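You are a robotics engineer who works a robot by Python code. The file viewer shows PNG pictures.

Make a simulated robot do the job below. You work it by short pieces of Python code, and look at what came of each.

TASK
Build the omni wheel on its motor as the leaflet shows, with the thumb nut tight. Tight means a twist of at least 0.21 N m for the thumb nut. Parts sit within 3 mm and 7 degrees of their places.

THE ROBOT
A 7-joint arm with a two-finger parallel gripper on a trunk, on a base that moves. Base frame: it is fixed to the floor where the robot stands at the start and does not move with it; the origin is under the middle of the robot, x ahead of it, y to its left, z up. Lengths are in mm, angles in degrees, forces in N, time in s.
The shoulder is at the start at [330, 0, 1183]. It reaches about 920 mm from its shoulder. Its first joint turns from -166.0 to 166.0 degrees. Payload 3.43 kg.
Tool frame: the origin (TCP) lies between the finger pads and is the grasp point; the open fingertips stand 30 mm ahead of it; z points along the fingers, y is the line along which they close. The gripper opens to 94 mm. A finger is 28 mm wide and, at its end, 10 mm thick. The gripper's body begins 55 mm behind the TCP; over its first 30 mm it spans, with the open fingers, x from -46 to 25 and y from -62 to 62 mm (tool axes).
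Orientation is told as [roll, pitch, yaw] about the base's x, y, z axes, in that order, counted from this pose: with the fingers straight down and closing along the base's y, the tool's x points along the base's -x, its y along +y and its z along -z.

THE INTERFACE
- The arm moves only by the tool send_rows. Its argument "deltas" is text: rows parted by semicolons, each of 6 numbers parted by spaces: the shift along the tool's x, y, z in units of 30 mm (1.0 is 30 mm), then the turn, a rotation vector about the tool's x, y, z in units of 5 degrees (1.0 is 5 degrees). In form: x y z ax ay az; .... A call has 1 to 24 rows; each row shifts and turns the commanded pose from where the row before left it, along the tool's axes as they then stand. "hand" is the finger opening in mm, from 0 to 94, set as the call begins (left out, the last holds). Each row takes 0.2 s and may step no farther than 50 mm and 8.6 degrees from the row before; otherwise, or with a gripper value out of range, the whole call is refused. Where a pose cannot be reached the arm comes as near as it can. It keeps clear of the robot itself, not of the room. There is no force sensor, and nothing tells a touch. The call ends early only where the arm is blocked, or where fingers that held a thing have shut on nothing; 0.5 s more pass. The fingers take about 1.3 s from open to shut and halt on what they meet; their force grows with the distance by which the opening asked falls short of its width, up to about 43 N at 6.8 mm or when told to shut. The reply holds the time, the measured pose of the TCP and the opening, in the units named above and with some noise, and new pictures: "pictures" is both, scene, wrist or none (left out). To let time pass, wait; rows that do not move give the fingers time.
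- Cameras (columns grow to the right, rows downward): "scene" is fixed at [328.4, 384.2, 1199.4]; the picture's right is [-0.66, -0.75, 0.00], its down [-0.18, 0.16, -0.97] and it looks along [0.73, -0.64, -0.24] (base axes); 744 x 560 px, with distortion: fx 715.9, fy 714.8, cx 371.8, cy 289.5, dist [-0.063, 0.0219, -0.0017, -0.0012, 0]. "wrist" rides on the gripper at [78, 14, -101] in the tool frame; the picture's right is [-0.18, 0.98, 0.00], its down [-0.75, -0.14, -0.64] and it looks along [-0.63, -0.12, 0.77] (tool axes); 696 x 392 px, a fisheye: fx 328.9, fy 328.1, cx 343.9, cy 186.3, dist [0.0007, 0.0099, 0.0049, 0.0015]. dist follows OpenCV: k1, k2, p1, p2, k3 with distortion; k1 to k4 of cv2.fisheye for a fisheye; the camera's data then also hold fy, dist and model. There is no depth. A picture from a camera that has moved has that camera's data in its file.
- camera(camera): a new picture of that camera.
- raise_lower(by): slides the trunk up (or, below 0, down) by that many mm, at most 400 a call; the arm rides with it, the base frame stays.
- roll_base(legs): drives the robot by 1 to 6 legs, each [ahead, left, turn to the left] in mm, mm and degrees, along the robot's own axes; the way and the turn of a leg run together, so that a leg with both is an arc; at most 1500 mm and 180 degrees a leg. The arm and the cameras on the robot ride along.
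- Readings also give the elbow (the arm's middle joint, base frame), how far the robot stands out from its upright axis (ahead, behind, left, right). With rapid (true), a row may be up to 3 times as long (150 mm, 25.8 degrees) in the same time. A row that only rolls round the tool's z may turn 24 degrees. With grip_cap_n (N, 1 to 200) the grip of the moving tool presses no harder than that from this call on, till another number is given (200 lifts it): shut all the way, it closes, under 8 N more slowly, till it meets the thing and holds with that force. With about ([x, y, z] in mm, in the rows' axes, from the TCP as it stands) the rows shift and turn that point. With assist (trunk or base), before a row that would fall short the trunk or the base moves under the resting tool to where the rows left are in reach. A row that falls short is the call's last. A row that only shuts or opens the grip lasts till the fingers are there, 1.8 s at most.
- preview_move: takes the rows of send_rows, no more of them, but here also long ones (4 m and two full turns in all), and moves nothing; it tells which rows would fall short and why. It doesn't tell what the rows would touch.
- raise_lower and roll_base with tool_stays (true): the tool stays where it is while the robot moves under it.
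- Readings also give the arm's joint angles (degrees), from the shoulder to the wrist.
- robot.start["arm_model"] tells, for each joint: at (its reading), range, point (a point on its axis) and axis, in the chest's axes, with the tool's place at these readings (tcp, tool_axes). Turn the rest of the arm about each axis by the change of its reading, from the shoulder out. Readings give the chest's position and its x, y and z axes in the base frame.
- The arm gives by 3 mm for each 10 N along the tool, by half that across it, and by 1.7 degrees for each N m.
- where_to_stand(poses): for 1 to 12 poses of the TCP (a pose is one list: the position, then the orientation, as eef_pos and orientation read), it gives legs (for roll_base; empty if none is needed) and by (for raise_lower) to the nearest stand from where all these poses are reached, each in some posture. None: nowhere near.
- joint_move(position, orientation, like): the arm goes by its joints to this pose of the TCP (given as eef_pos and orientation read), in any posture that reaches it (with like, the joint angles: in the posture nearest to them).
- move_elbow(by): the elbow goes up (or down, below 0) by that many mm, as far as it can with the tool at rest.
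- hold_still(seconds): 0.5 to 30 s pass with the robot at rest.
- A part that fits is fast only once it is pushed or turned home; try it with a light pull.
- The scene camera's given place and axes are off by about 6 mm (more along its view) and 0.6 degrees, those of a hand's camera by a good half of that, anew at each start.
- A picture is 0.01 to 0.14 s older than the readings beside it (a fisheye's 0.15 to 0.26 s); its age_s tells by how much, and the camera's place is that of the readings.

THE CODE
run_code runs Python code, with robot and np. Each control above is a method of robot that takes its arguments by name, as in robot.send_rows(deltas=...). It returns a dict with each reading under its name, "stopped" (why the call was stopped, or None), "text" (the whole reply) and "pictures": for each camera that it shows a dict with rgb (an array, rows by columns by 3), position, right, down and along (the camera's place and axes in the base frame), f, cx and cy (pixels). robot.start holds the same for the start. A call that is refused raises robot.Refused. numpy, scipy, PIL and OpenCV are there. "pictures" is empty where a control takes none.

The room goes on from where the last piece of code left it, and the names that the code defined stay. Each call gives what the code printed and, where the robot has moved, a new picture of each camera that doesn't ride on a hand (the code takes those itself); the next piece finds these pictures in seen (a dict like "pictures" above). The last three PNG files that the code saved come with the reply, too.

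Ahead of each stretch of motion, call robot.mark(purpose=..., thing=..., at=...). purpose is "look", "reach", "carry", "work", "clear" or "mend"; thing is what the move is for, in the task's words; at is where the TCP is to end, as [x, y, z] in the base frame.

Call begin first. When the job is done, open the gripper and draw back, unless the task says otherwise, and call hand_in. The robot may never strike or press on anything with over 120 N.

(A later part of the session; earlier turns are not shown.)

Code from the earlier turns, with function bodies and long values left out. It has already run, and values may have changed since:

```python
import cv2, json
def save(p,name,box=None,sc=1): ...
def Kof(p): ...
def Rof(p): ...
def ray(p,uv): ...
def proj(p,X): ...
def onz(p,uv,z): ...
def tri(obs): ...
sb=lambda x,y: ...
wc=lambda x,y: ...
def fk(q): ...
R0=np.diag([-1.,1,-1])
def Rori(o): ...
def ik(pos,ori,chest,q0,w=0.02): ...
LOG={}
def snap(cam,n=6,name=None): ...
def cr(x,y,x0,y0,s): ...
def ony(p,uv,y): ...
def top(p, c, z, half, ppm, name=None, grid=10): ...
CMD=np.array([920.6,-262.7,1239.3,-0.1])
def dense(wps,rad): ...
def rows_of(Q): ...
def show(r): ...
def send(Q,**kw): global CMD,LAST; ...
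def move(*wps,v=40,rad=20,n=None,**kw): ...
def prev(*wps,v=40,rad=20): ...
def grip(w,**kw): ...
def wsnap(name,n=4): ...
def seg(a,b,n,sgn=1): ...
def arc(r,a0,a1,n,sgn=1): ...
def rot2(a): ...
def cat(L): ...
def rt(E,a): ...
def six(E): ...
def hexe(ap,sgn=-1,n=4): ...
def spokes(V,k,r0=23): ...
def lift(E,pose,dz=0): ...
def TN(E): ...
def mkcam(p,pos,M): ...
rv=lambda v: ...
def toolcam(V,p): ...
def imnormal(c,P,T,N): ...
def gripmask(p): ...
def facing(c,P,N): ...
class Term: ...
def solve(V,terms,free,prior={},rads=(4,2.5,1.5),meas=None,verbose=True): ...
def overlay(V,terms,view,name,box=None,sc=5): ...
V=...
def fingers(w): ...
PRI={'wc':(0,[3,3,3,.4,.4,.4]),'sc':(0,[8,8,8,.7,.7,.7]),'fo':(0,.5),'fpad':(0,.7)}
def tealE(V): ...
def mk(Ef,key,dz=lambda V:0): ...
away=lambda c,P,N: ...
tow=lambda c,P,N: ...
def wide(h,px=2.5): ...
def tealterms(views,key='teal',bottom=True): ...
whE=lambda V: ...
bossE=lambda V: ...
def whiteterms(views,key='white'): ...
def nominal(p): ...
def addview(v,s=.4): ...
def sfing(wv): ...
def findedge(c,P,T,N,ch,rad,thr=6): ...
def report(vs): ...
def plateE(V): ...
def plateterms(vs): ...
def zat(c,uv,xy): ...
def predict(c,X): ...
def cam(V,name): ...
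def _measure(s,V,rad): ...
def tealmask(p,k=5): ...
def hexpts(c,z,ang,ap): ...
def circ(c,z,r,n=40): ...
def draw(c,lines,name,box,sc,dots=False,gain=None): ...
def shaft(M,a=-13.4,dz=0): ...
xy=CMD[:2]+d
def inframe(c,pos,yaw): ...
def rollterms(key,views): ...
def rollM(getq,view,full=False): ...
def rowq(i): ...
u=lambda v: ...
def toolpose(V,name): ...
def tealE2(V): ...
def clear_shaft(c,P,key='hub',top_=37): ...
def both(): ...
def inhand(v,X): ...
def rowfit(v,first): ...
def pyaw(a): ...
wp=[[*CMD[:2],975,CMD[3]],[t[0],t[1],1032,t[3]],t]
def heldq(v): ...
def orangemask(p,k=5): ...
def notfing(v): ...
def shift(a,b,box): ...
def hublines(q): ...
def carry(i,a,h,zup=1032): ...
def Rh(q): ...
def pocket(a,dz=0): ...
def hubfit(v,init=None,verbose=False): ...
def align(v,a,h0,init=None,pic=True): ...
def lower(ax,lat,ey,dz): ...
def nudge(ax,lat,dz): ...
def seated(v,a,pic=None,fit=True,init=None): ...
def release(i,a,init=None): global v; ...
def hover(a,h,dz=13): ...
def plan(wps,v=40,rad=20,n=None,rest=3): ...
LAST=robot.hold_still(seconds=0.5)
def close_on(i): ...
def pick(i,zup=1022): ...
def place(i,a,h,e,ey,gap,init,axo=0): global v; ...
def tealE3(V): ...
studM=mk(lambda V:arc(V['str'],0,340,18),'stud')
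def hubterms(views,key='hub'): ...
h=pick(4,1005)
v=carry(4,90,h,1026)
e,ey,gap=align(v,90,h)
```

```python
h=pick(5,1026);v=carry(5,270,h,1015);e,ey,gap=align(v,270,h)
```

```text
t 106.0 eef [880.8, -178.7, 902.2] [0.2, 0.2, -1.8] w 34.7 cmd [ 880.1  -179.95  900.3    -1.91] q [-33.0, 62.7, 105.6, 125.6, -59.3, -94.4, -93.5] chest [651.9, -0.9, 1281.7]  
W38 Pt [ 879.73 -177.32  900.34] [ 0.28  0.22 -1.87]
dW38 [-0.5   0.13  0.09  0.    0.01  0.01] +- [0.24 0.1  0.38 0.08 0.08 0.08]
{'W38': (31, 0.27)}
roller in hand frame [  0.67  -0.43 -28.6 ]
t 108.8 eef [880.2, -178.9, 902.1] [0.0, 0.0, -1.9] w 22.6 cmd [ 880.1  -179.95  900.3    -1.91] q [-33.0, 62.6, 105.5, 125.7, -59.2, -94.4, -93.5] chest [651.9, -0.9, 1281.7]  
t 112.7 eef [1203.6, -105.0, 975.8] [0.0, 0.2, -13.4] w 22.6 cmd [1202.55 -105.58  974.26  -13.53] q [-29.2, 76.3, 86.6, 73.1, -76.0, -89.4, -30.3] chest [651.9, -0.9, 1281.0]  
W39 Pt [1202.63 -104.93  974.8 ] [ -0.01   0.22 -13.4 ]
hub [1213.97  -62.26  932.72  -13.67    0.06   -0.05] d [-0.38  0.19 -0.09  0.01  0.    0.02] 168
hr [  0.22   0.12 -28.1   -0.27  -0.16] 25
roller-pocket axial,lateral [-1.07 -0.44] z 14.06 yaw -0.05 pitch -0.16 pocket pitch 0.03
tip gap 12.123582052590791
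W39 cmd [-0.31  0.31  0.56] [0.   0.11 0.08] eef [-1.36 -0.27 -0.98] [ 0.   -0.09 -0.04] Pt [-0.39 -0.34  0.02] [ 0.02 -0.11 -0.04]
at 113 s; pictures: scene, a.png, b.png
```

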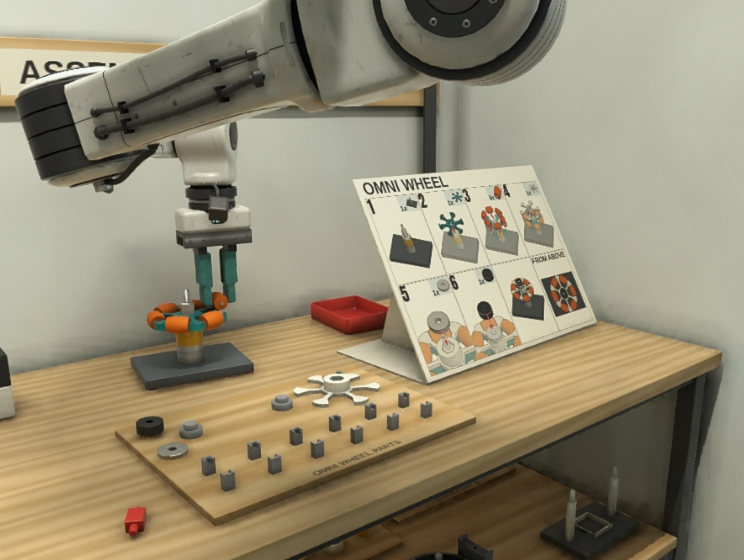

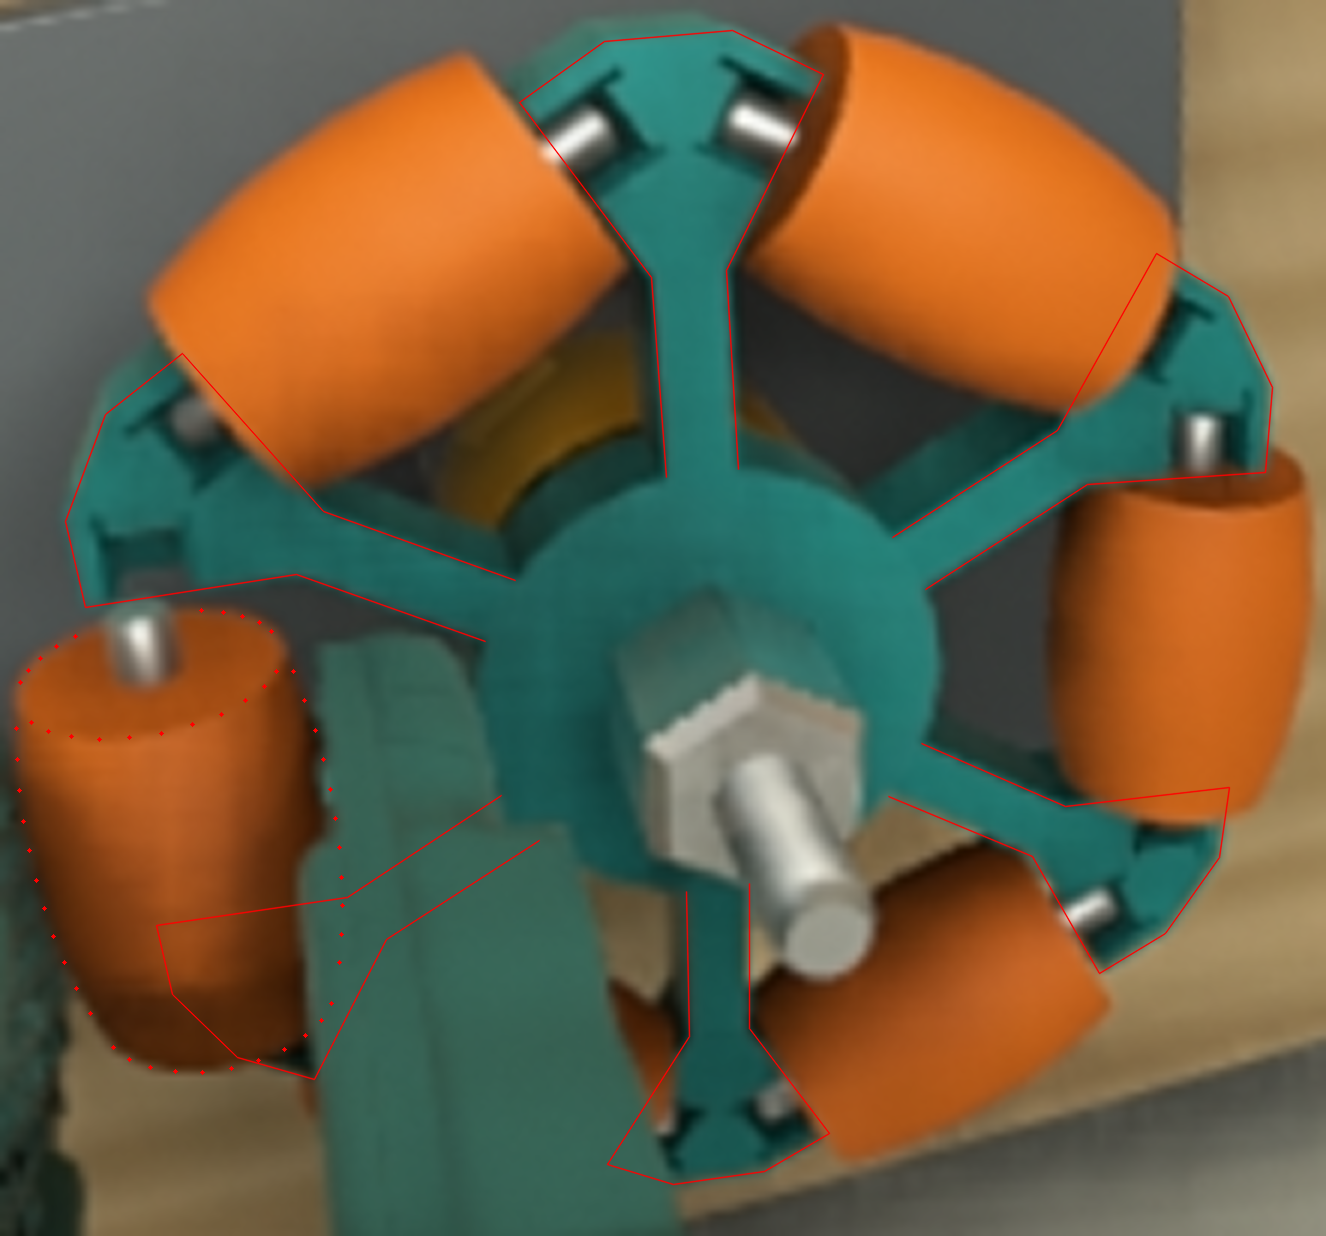

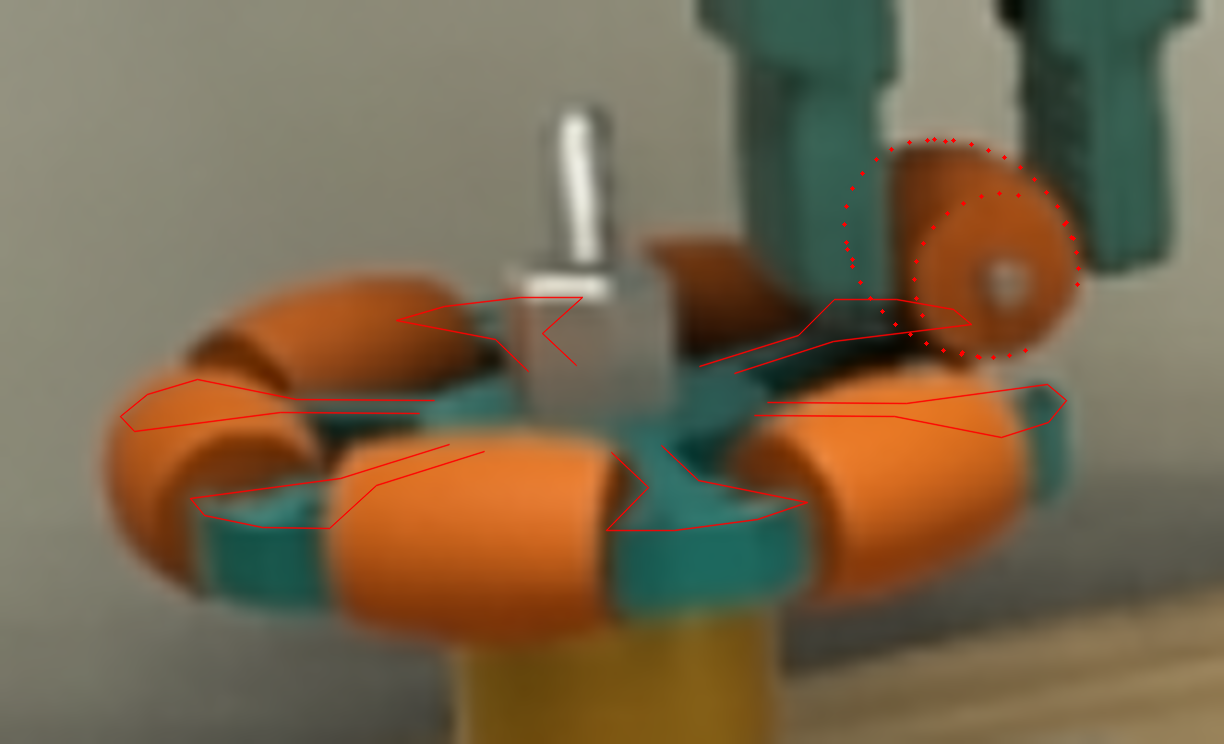

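```python
if place(5,270,h,e,ey,gap,[(0,0)],.15):
    for a in (30,90,150,210): seated(v,a,fit=False)
    c3=cam(V,'W3');c5=cam(V,'W5');cS=cam(V,'S2')
    print('pin top',tri([(c3,wc(533,199)),(c5,wc(135,273)),(cS,cr(543,112,285,360,10))]))
    top(c3,(995,-150),863.2,70,8,'c.png',10)
```

```text
t 115.7 eef [1204.1, -105.7, 964.4] [0.1, 0.2, -13.4] w 22.6 cmd [1203.52 -105.5   962.74  -13.48] q [-28.9, 75.3, 87.0, 72.1, -75.2, -88.6, -29.8] chest [651.9, -0.9, 1281.1]  
W40 Pt [1204.27 -104.52  963.02] [ -0.03   0.28 -13.32]
hub [1214.03  -62.27  932.68  -13.53   -0.04   -0.05] d [-0.27  0.12 -0.03  0.   -0.01  0.02] 163
hr [  0.35   0.07 -28.3    0.02  -0.08] 22
roller-pocket axial,lateral [-0.   -0.31] z 2.33 yaw 0.14 pitch -0.08 pocket pitch 0.06
tip gap 0.6283422618029135
W40 cmd [-0.17  0.15  0.6 ] [0.02 0.11 0.08] eef [-0.75  0.35 -1.06] [-0.08 -0.09 -0.  ] Pt [-0.91 -0.82  0.31] [ 0.05 -0.17 -0.09]
t 116.7 eef [1204.4, -106.1, 964.5] [0.1, 0.2, -13.4] w 34.5 cmd [1203.52 -105.5   962.74  -13.48] q [-28.9, 75.3, 86.9, 72.1, -75.2, -88.6, -29.8] chest [651.9, -0.9, 1281.1]  
W41 Pt [1204.6  -104.82  963.05] [ -0.01   0.26 -13.33]
hub [1214.02  -62.11  932.61  -12.85   -0.09   -0.04] d [-0.07 -0.11 -0.01  0.01 -0.    0.02] 146
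seated 270 [0.16 0.06] z -3.56 yaw -0.49 pitch 0.06 41
seated 30 [-0.13 -0.41] z -2.88 yaw -0.51 pitch 0.53 26
seated 90 [-0.76 -0.12] z -2.75 yaw -0.47 pitch -0.01 39
seated 150 [ 0.1  -0.23] z -3.73 yaw 0.25 pitch 0.77 44
seated 210 [ 0.23 -0.39] z -3.32 yaw -0.17 pitch -0.01 44
pin top (array([1019.97, -177.17,  871.24]), [array([0.4, 0.2]), array([-1.1,  0.2]), array([0. , 0.4])])
at 117 s; pictures: scene, a.png, b.png, c.png
```

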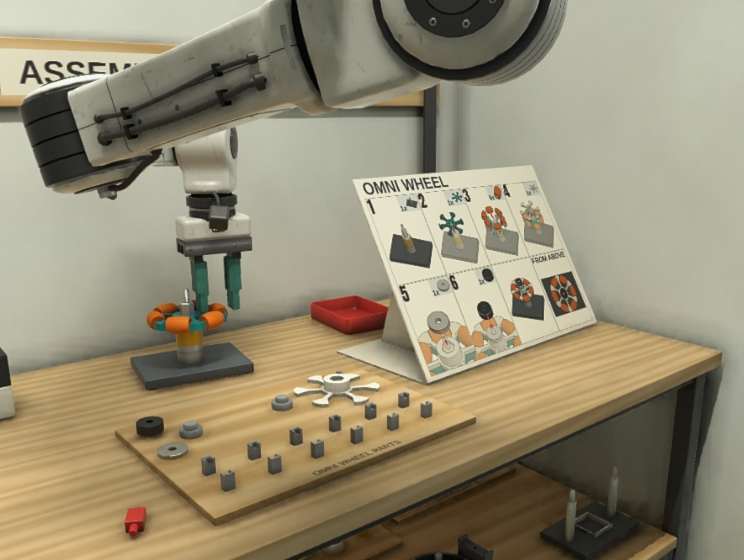

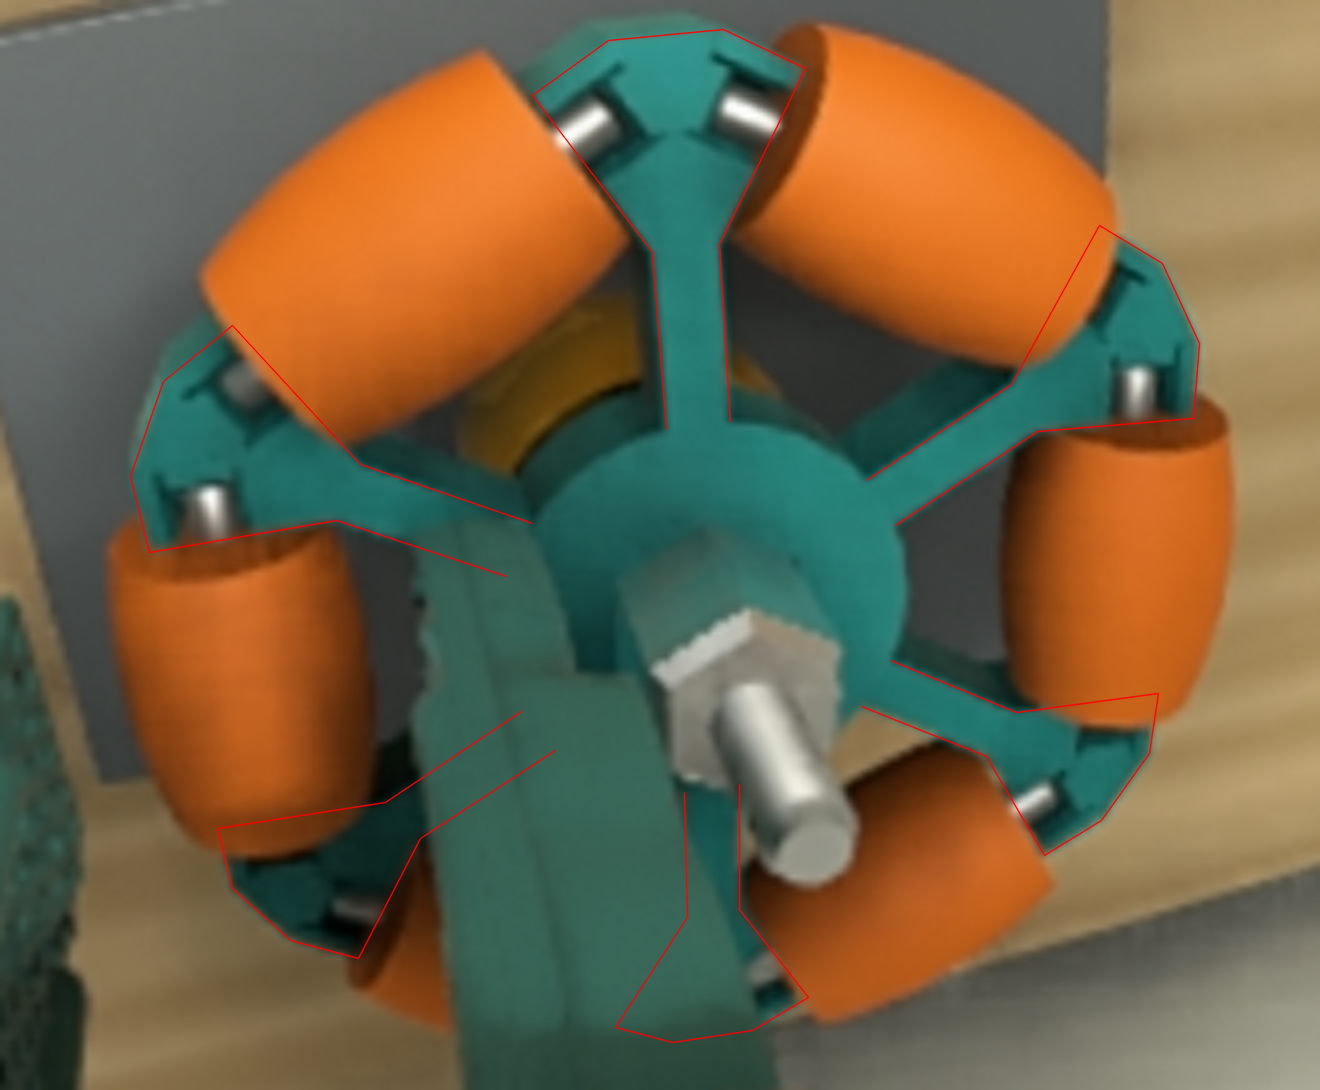

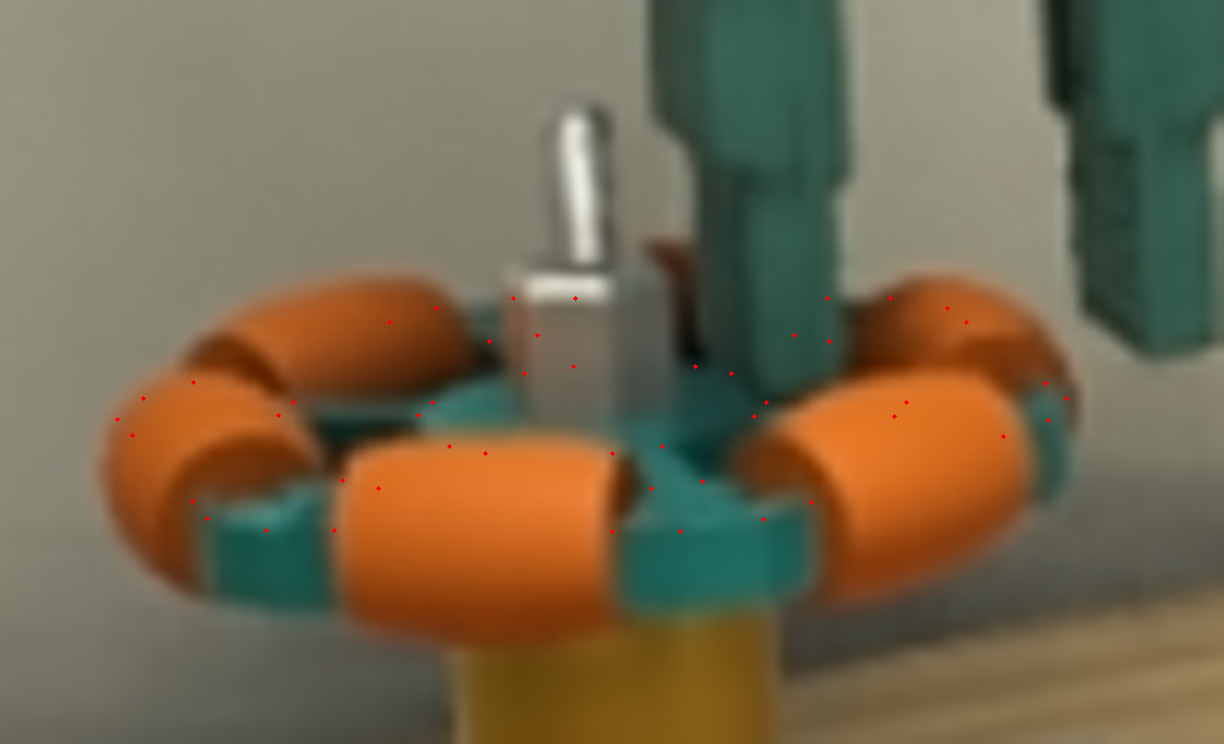

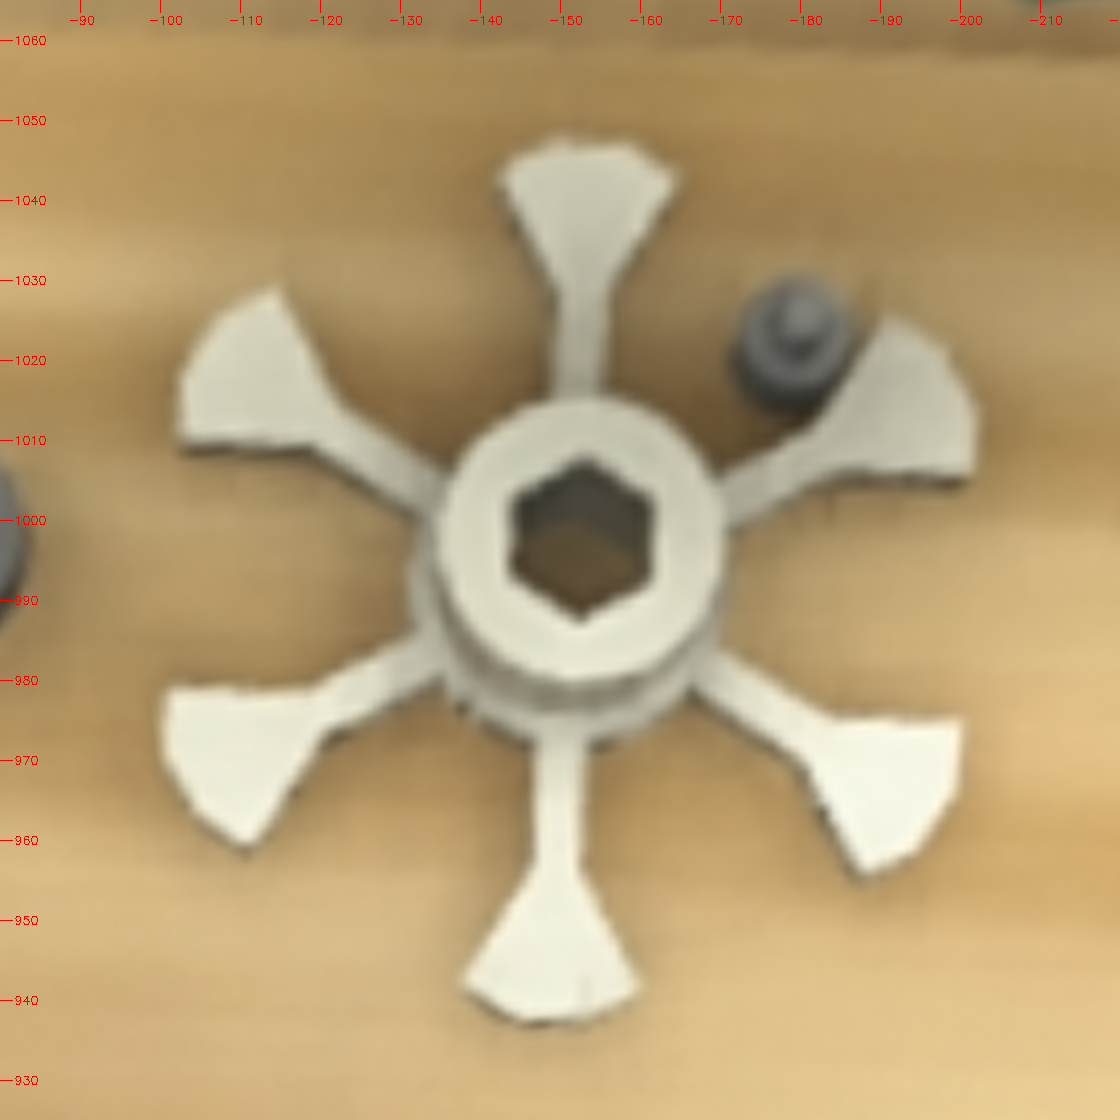

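```python
g=np.array([992.3,-151.5,894.6,-2.65])
robot.mark(purpose='reach',thing='white cover',at=list(g[:3]))
move([CMD[0],CMD[1],1003,CMD[3]],[1005,-148.7,962,-3.3],v=36,rad=14)
v=both();Tw=whiteterms([v]);solve(V,Tw,['d'+v],PRI,rads=(3,2,1.2));report([v])
move([g[0],g[1],945,g[3]],g,v=22,rad=8,hand=50)
v=both();Tw=whiteterms([v]);solve(V,Tw,['d'+v],PRI,rads=(3,2,1.2));report([v]);print(inhand(v,V['white'][:3]));overlay(V,Tw,v,'a.png')
```

```text
t 119.4 eef [1004.4, -148.0, 962.7] [0.1, -0.2, -3.5] w 34.6 cmd [1005.  -148.7  962.    -3.3] q [-36.8, 70.6, 93.5, 113.0, -70.7, -94.4, -72.6] chest [651.9, -0.9, 1281.3]  
W42 Pt [1005.1  -146.94  961.56] [-0.03 -0.11 -3.48]
dW42 [-0.16 -0.23  0.2  -0.01 -0.03 -0.05] +- [0.15 0.13 0.27 0.07 0.07 0.05]
{'W42': (165, 0.12)}
W42 cmd [-0.42  0.14  0.49] [ 0.01 -0.11 -0.15] eef [ 0.18 -0.56 -0.21] [-0.09  0.09  0.05] Pt [-0.52 -1.62  0.93] [0.04 0.01 0.03]
t 121.5 eef [992.6, -151.5, 896.6] [0.0, 0.0, -2.7] w 49.5 cmd [ 992.3  -151.5   894.6    -2.65] q [-37.8, 65.6, 100.4, 110.7, -63.6, -89.6, -72.6] chest [651.9, -0.9, 1281.0]  
W43 Pt [ 992.23 -151.16  896.15] [-0.02  0.11 -2.77]
dW43 [-0.29  0.27  0.35  0.01 -0.02 -0.01] +- [0.09 0.05 0.15 0.07 0.07 0.05]
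{'W43': (126, 0.12)}
W43 cmd [-0.41  0.22  1.3 ] [ 0.    0.01 -0.06] eef [-0.71  0.22 -0.7 ] [ 0.    0.01 -0.01] Pt [-0.33 -0.13 -0.25] [ 0.02 -0.1   0.07]
[  0.41   0.12 -32.72]
at 122 s; pictures: scene, a.png
```

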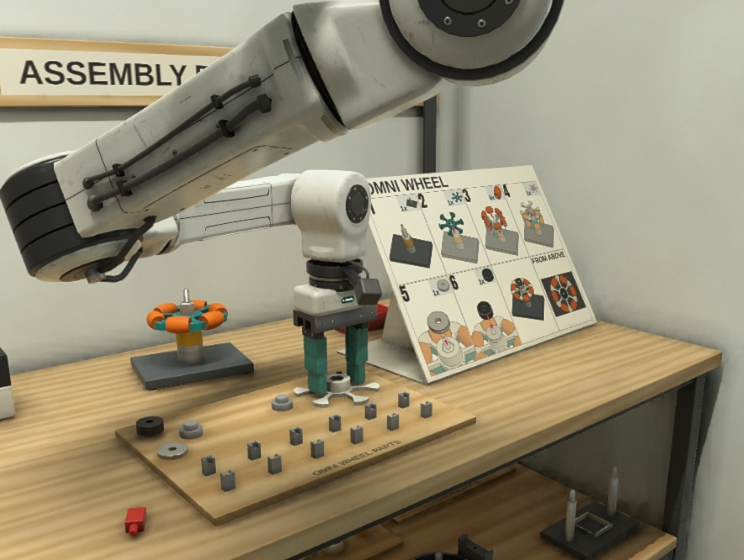

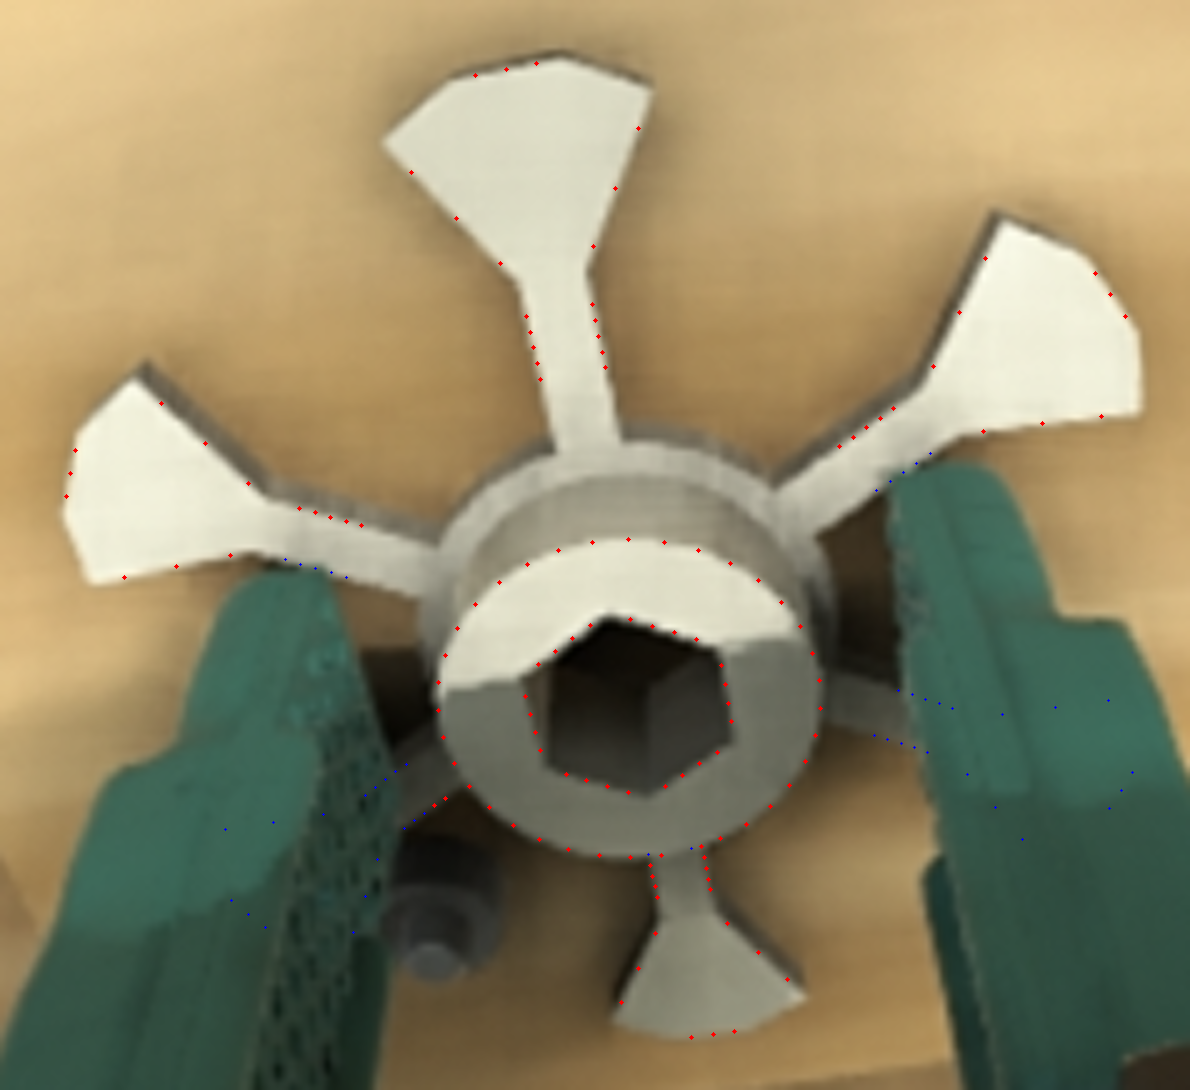

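```python
grip(0,grip_cap_n=25)
assert 31<LAST['gripper_width']<35
v=both();V['hw']=np.array([.4,.1,-32.7,0,0,0]);Tw=whiteterms(['H'+v],'hw');solve(V,Tw,['hw'],rads=(2.5,1.5,1.2))
ya=-13.2-V['hw'][3];xy=V['stud'][:2]-rot2(ya)@V['hw'][:2]-[0,.2]
robot.mark(purpose='carry',thing='white cover',at=[*xy,970.5])
wp=[[*CMD[:2],1000,CMD[3]],[*xy,1032,ya],[*xy,991,ya]];print(plan(wp,24,[40,12]))
move(*wp,v=24,rad=[40,12])
v=both();Tw=whiteterms(['H'+v],'hw');solve(V,Tw,['hw'],rads=(2.5,1.5,1.2))
save(LOG[v],'a.png',(220,20,480,240),5);save(LOG['S'+v[1:]],'b.png',(135,260,245,350),10)
```

```text
t 123.6 eef [992.4, -151.0, 896.8] [0.1, 0.0, -2.7] w 29.4 cmd [ 992.3  -151.5   894.6    -2.65] q [-37.9, 65.6, 100.4, 110.7, -63.6, -89.6, -72.6] chest [651.8, -0.8, 1281.1]  
Traceback (most recent call last):
  File "code54", line 3, in <module>
    assert 31<LAST['gripper_width']<35
           ^^^^^^^^^^^^^^^^^^^^^^^^^^^
AssertionError
at 124 s; pictures: scene
```

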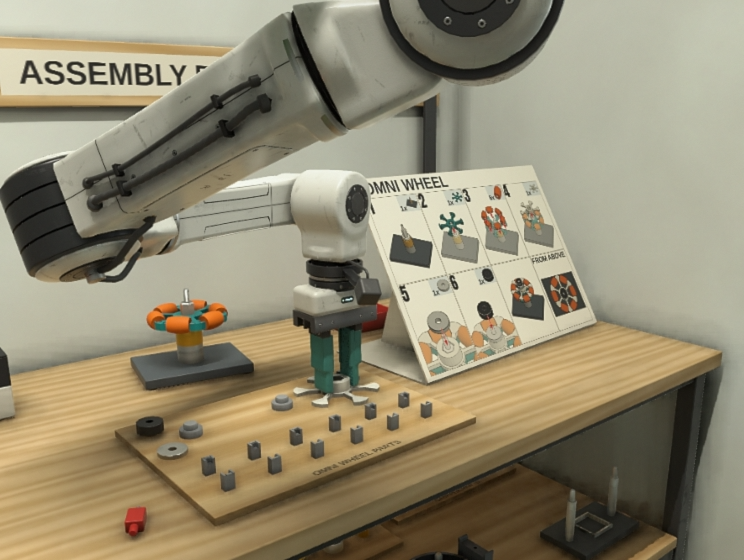

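```python
v=both();V['hw']=np.array([.4,.1,-32.7,0,0,0]);Tw=whiteterms(['H'+v],'hw');solve(V,Tw,['hw'],rads=(2.5,1.5,1.2))
save(LOG[v],'a.png',(240,20,470,230),6)
```

```text
W44 Pt [ 991.91 -150.76  896.32] [ 0.02  0.13 -2.75]
hw [  0.58   0.19 -32.89  -0.14  -0.03   0.03] +- [0.11 0.04 0.17 0.08 0.19 0.16]
{'HW44': (103, 0.13)}
at 124 s; pictures: a.png
```

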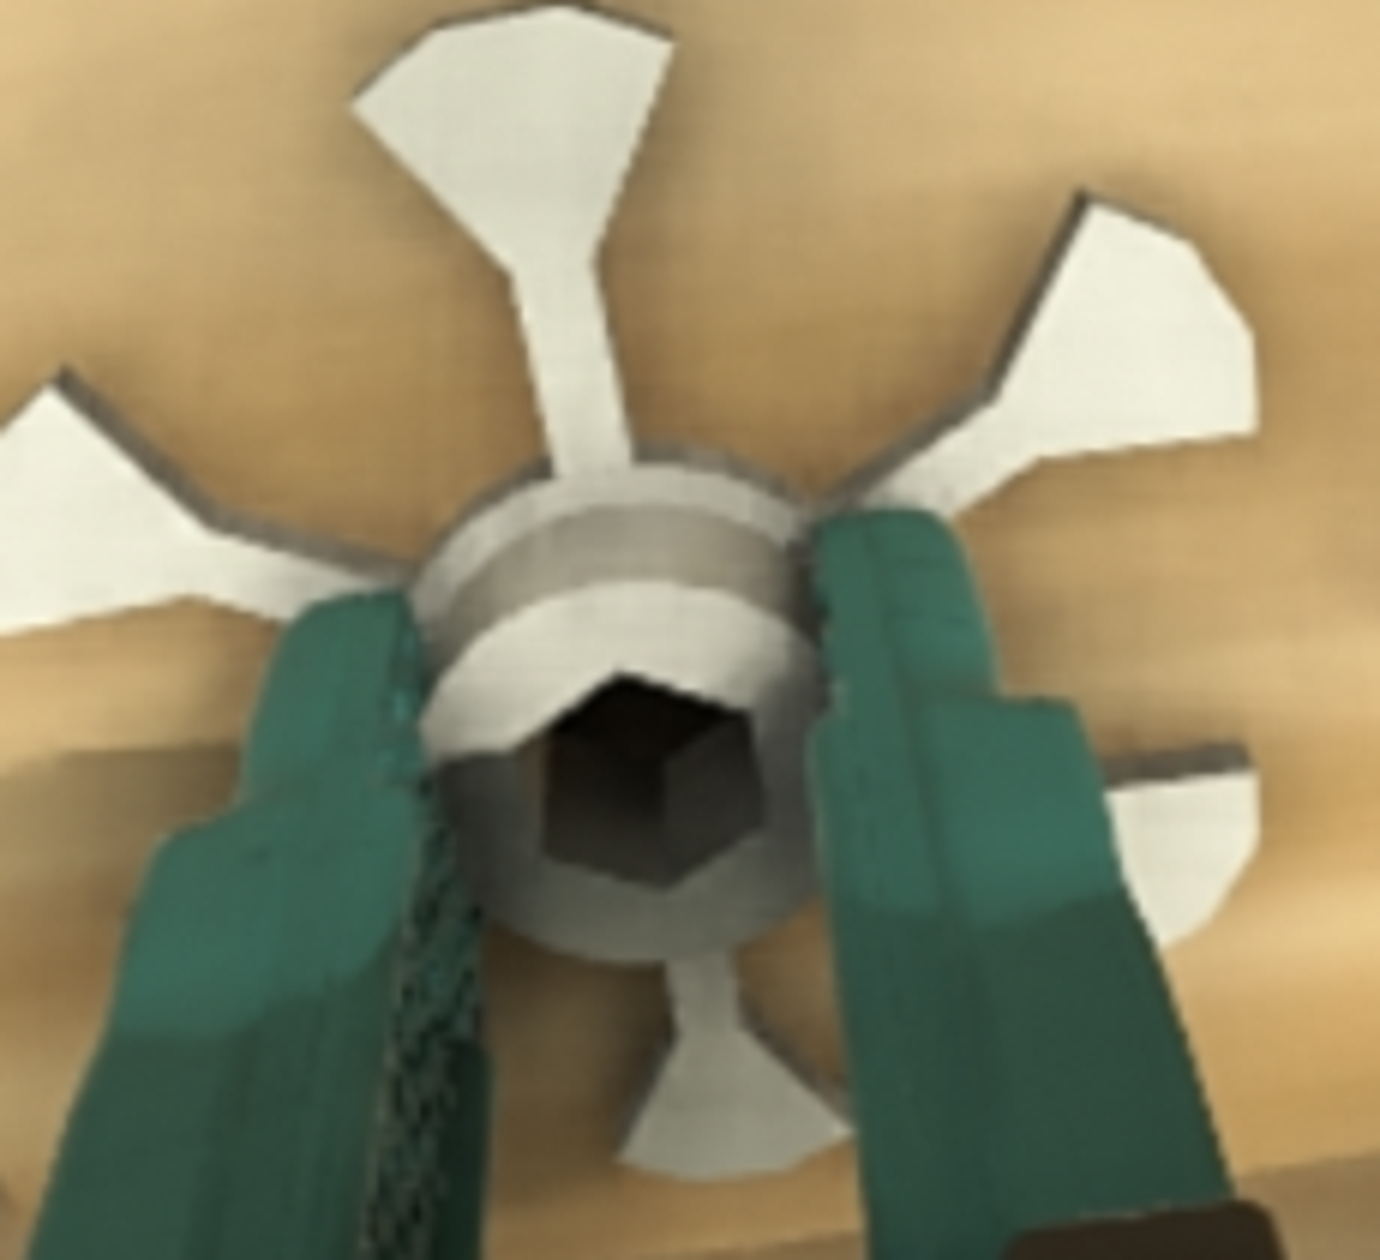

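```python
ya=-13.2-V['hw'][3];xy=V['stud'][:2]-rot2(ya)@V['hw'][:2]-[0,.2]
robot.mark(purpose='carry',thing='white cover',at=[*xy,970.5])
wp=[[*CMD[:2],1000,CMD[3]],[*xy,1032,ya],[*xy,991,ya]];print(plan(wp,26,[40,12]))
move(*wp,v=26,rad=[40,12])
v=both();Tw=whiteterms(['H'+v],'hw');solve(V,Tw,['hw'],rads=(2.5,1.5,1.2))
save(LOG[v],'a.png',(220,20,480,240),5);save(LOG['S'+v[1:]],'b.png',(135,260,245,350),10)
```

```text
[[ 992.3  -151.5   894.6    -2.65]
 [ 992.3  -151.5   899.82   -2.65]
 [ 992.3  -151.5   912.5    -2.65]
 [ 992.3  -151.5   932.64   -2.65]
 [ 992.3  -151.5   957.25   -2.65]
 [ 998.38 -149.05  980.47   -2.94]
 [1015.91 -141.99  995.87   -3.76]
 [1037.22 -133.41 1004.58   -4.77]
 [1059.55 -124.42 1009.65   -5.82]
 [1082.16 -115.31 1013.02   -6.89]
 [1104.79 -106.2  1016.3    -7.95]
 [1127.42  -97.08 1019.58   -9.02]
 [1150.05  -87.97 1022.85  -10.08]
 [1172.68  -78.86 1026.13  -11.15]
 [1195.32  -69.74 1029.29  -12.22]
 [1213.14  -62.56 1020.74  -13.06]
 [1213.18  -62.55 1003.99  -13.06]
 [1213.18  -62.55  994.08  -13.06]
 [1213.18  -62.55  991.    -13.06]
 [1213.18  -62.55  991.    -13.06]
 [1213.18  -62.55  991.    -13.06]
 [1213.18  -62.55  991.    -13.06]]
t 127.9 eef [1212.8, -61.5, 990.8] [0.1, 0.0, -13.1] w 29.4 cmd [1213.18  -62.55  991.    -13.06] q [-33.3, 77.7, 86.0, 72.7, -77.1, -90.1, -25.9] chest [651.9, -0.9, 1281.1]  
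W45 Pt [1214.32  -61.17  990.61] [  0.07   0.05 -13.09]
hw [  0.49   0.19 -32.77  -0.14   0.06   0.14] +- [0.12 0.04 0.19 0.08 0.19 0.18]
{'HW45': (96, 0.17)}
at 128 s; pictures: scene, a.png, b.png
```

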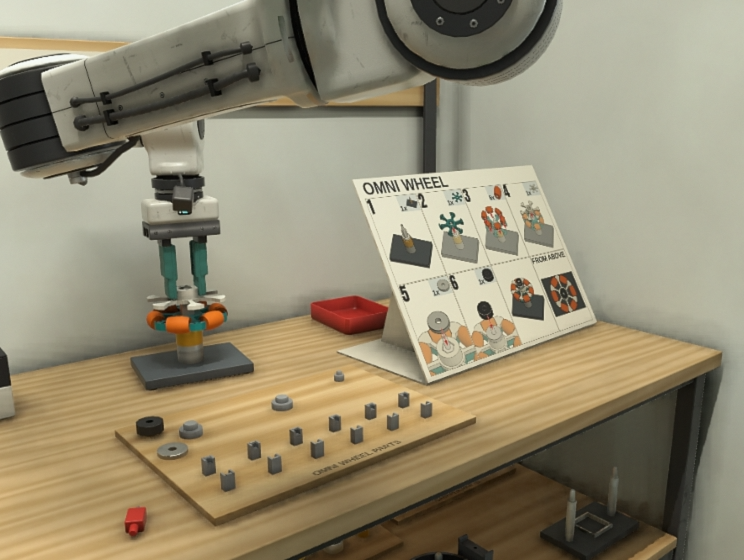

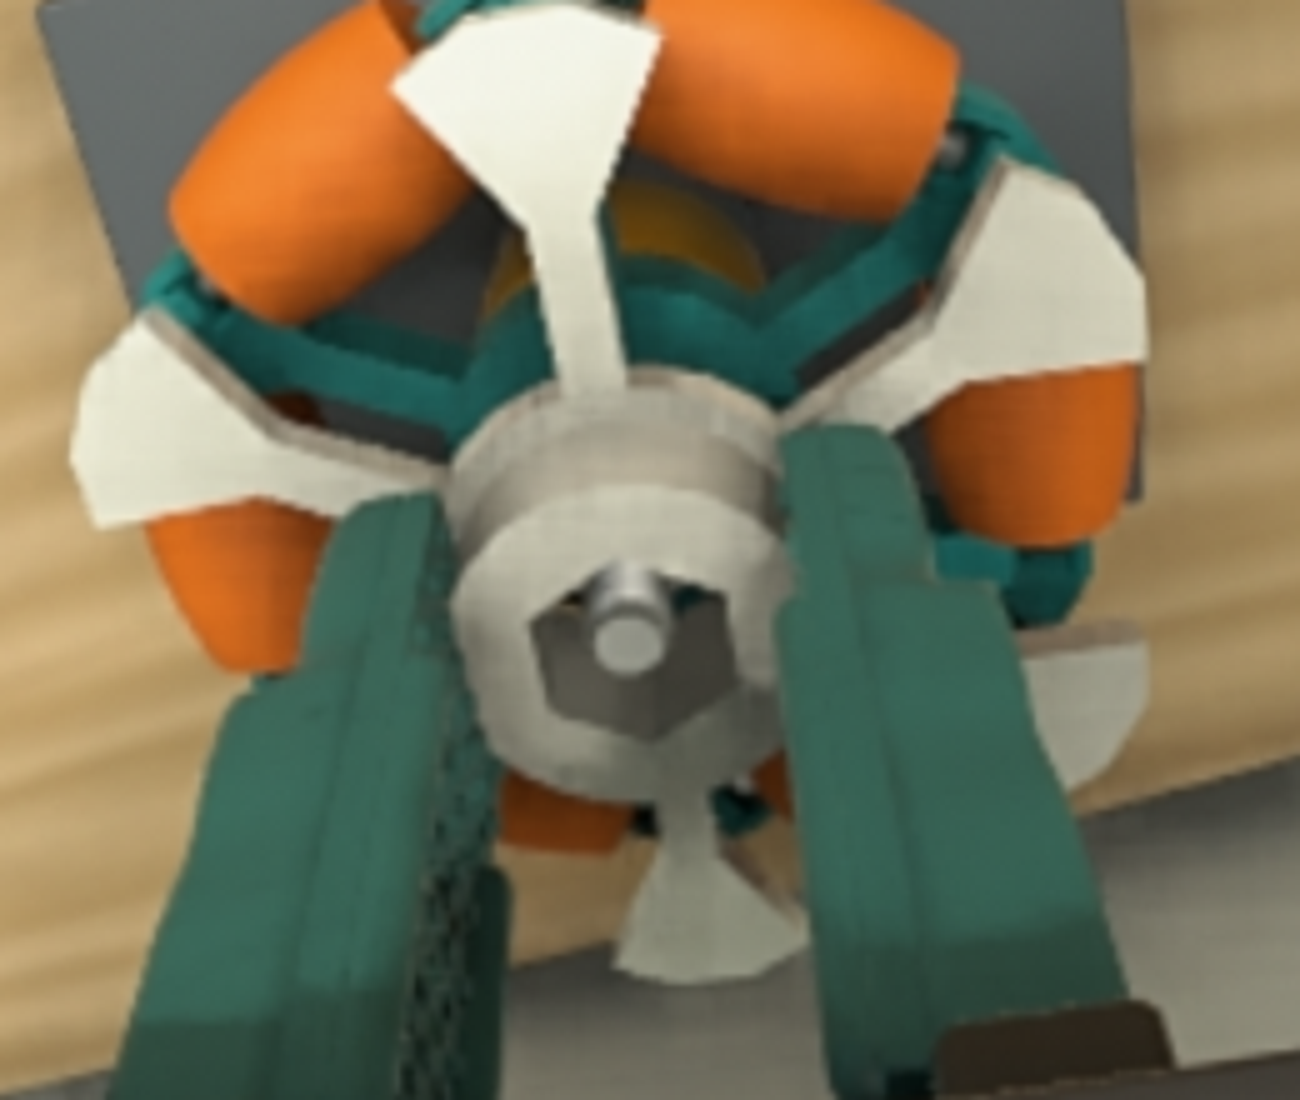

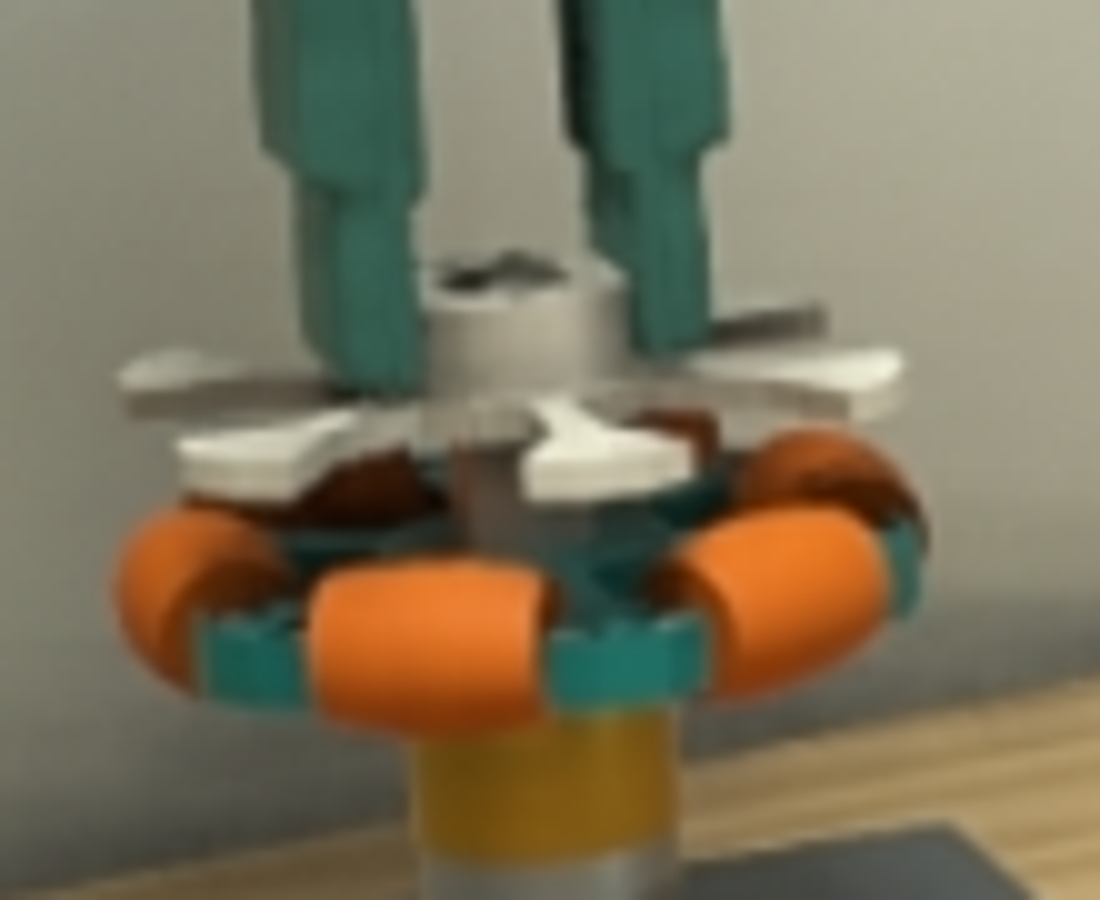

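```python
def whitemask(p):
    a=p['rgb'];m=((a[...,0]>1.75*a[...,1])&(a[...,0]>40))|((a.min(2)>105)&(a.max(2)-a.min(2)<45));p['held']=cv2.dilate(m.astype(np.uint8),np.ones((5,5),np.uint8))
def coverfit(v):
    p=LOG[v];whitemask(p);s='S'+v[1:]
    Th=hubterms([v])+plateterms([v])+[Term(v,studM,(.33,.33,.33),thr=6,mask=False)]
    solve(V,Th,['d'+v,'hub'],{**PRI,'hub':(np.r_[1213.9,-62.25,932.75,V['hub'][3],0,0],[.2,.2,.1,1,.1,.1])},rads=(2.5,1.5,1.2))
    P,R_=toolpose(V,v);Rr=R_@R0;q=np.r_[P+Rr@V['hw'][:3],np.degrees(np.arctan2(Rr[1,0],Rr[0,0]))+V['hw'][3]]
    print('cover',q,'minus stud',q[:2]-V['stud'][:2],'yaw-hub',q[3]-V['hub'][3],'gap',q[2]-5-V['hub'][2]);report([v])
    draw(cam(V,v),hublines(V['hub'])+[circ(V['stud'],V['stud'][2],2.94)],'a.png',(220,0,480,220),5);return q
q=coverfit(v)
```

```text
dW45 [ 0.31  0.33 -0.63 -0.02 -0.    0.  ] +- [0.16 0.1  0.23 0.06 0.07 0.07]
hub [1213.92  -62.12  932.75  -12.58    0.     -0.02] +- [0.1  0.11 0.1  0.16 0.1  0.09]
{'W45': (87, 0.24)}
cover [1214.    -61.76  957.73  -13.21] minus stud [0.22 0.54] yaw-hub -0.6351018377164337 gap 19.97524325449865
W45 cmd [ 0.3   0.7  -0.51] [ 0.02  0.01 -0.02] eef [ 0.68 -0.35 -0.31] [-0.08  0.01  0.02] Pt [-0.84 -0.68 -0.12] [-0.05 -0.05  0.02]
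at 128 s; pictures: a.png
```

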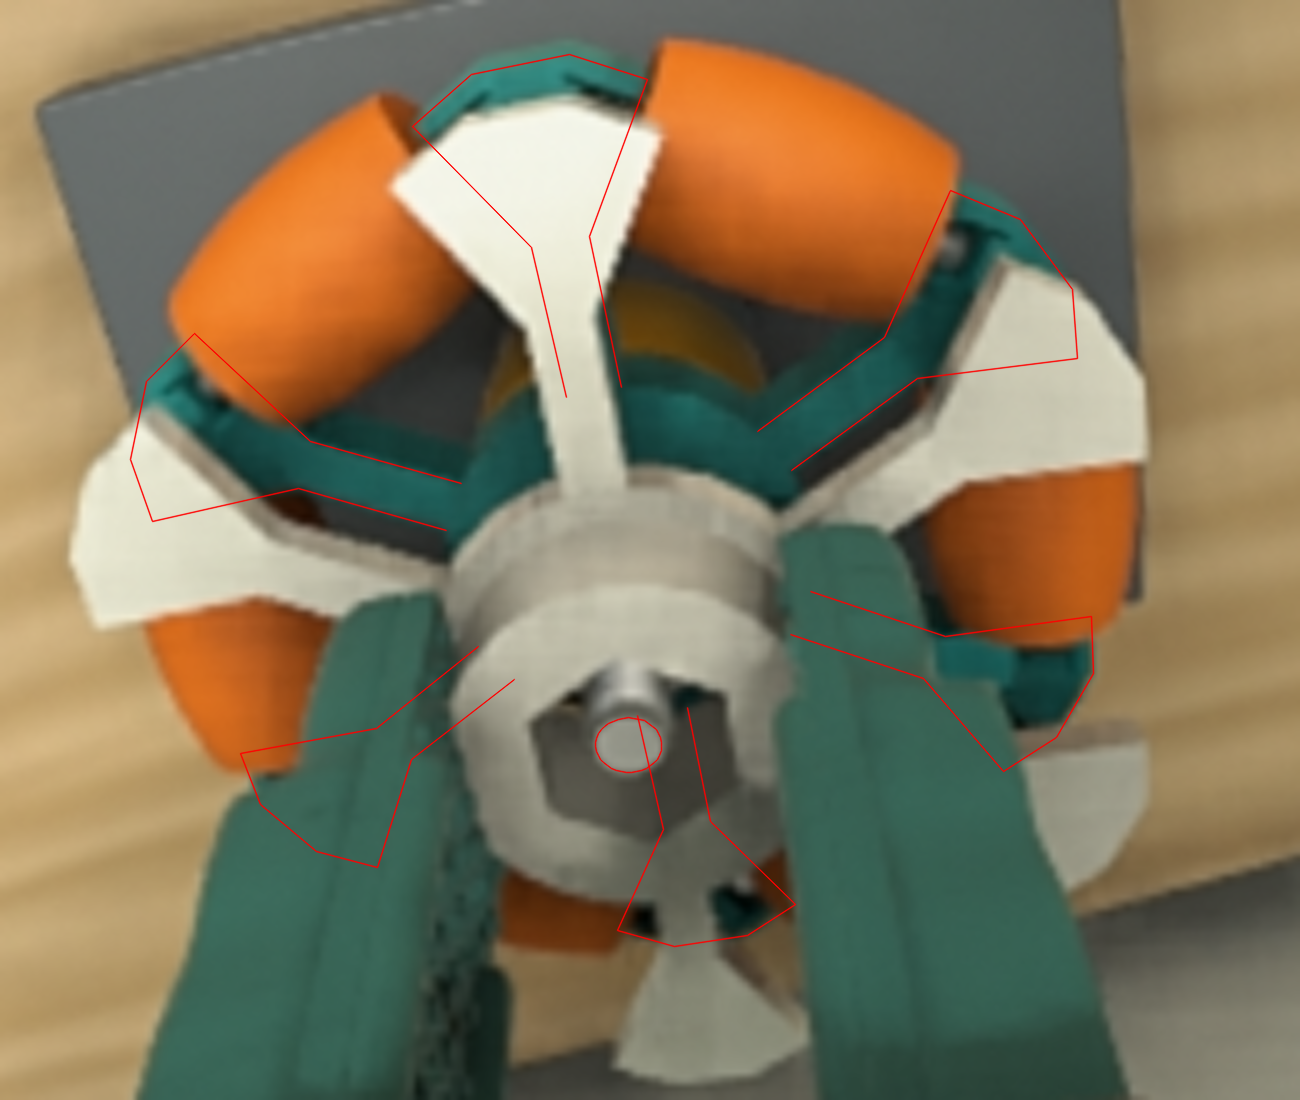

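```python
move(CMD+[-.1,-.35,-1.2,.55],CMD+[-.1,-.35,-11.7,.55],v=3.5,rad=.6)
v=both();Tw=whiteterms(['H'+v],'hw');solve(V,Tw,['hw'],rads=(2.5,1.5,1.2));q=coverfit(v)
```

```text
t 130.0 eef [1213.2, -62.0, 980.0] [0.0, 0.1, -12.7] w 29.4 cmd [1213.08  -62.9   979.3   -12.51] q [-33.2, 76.8, 86.3, 72.2, -76.3, -89.5, -26.1] chest [651.9, -0.9, 1281.1]  
W46 Pt [1214.31  -61.15  980.78] [  0.     0.09 -12.6 ]
hw [  0.52   0.17 -32.8   -0.15   0.03   0.1 ] +- [0.13 0.04 0.19 0.08 0.19 0.17]
{'HW46': (99, 0.23)}
dW46 [ 0.12  0.17 -0.04 -0.03  0.02 -0.  ] +- [0.18 0.11 0.26 0.07 0.07 0.08]
hub [1213.96  -62.14  932.75  -12.6     0.01   -0.01] +- [0.11 0.13 0.1  0.2  0.1  0.1 ]
{'W46': (64, 0.26)}
cover [1213.82  -62.27  947.14  -12.73] minus stud [0.03 0.02] yaw-hub -0.13437928441670088 gap 9.389171748796457
W46 cmd [0.23 0.58 0.63] [-0.04  0.06 -0.07] eef [ 0.11 -0.32 -0.07] [-0.04 -0.04  0.12] Pt [-0.99 -1.17 -0.85] [-0.04 -0.03  0.02]
at 130 s; pictures: scene, a.png
```

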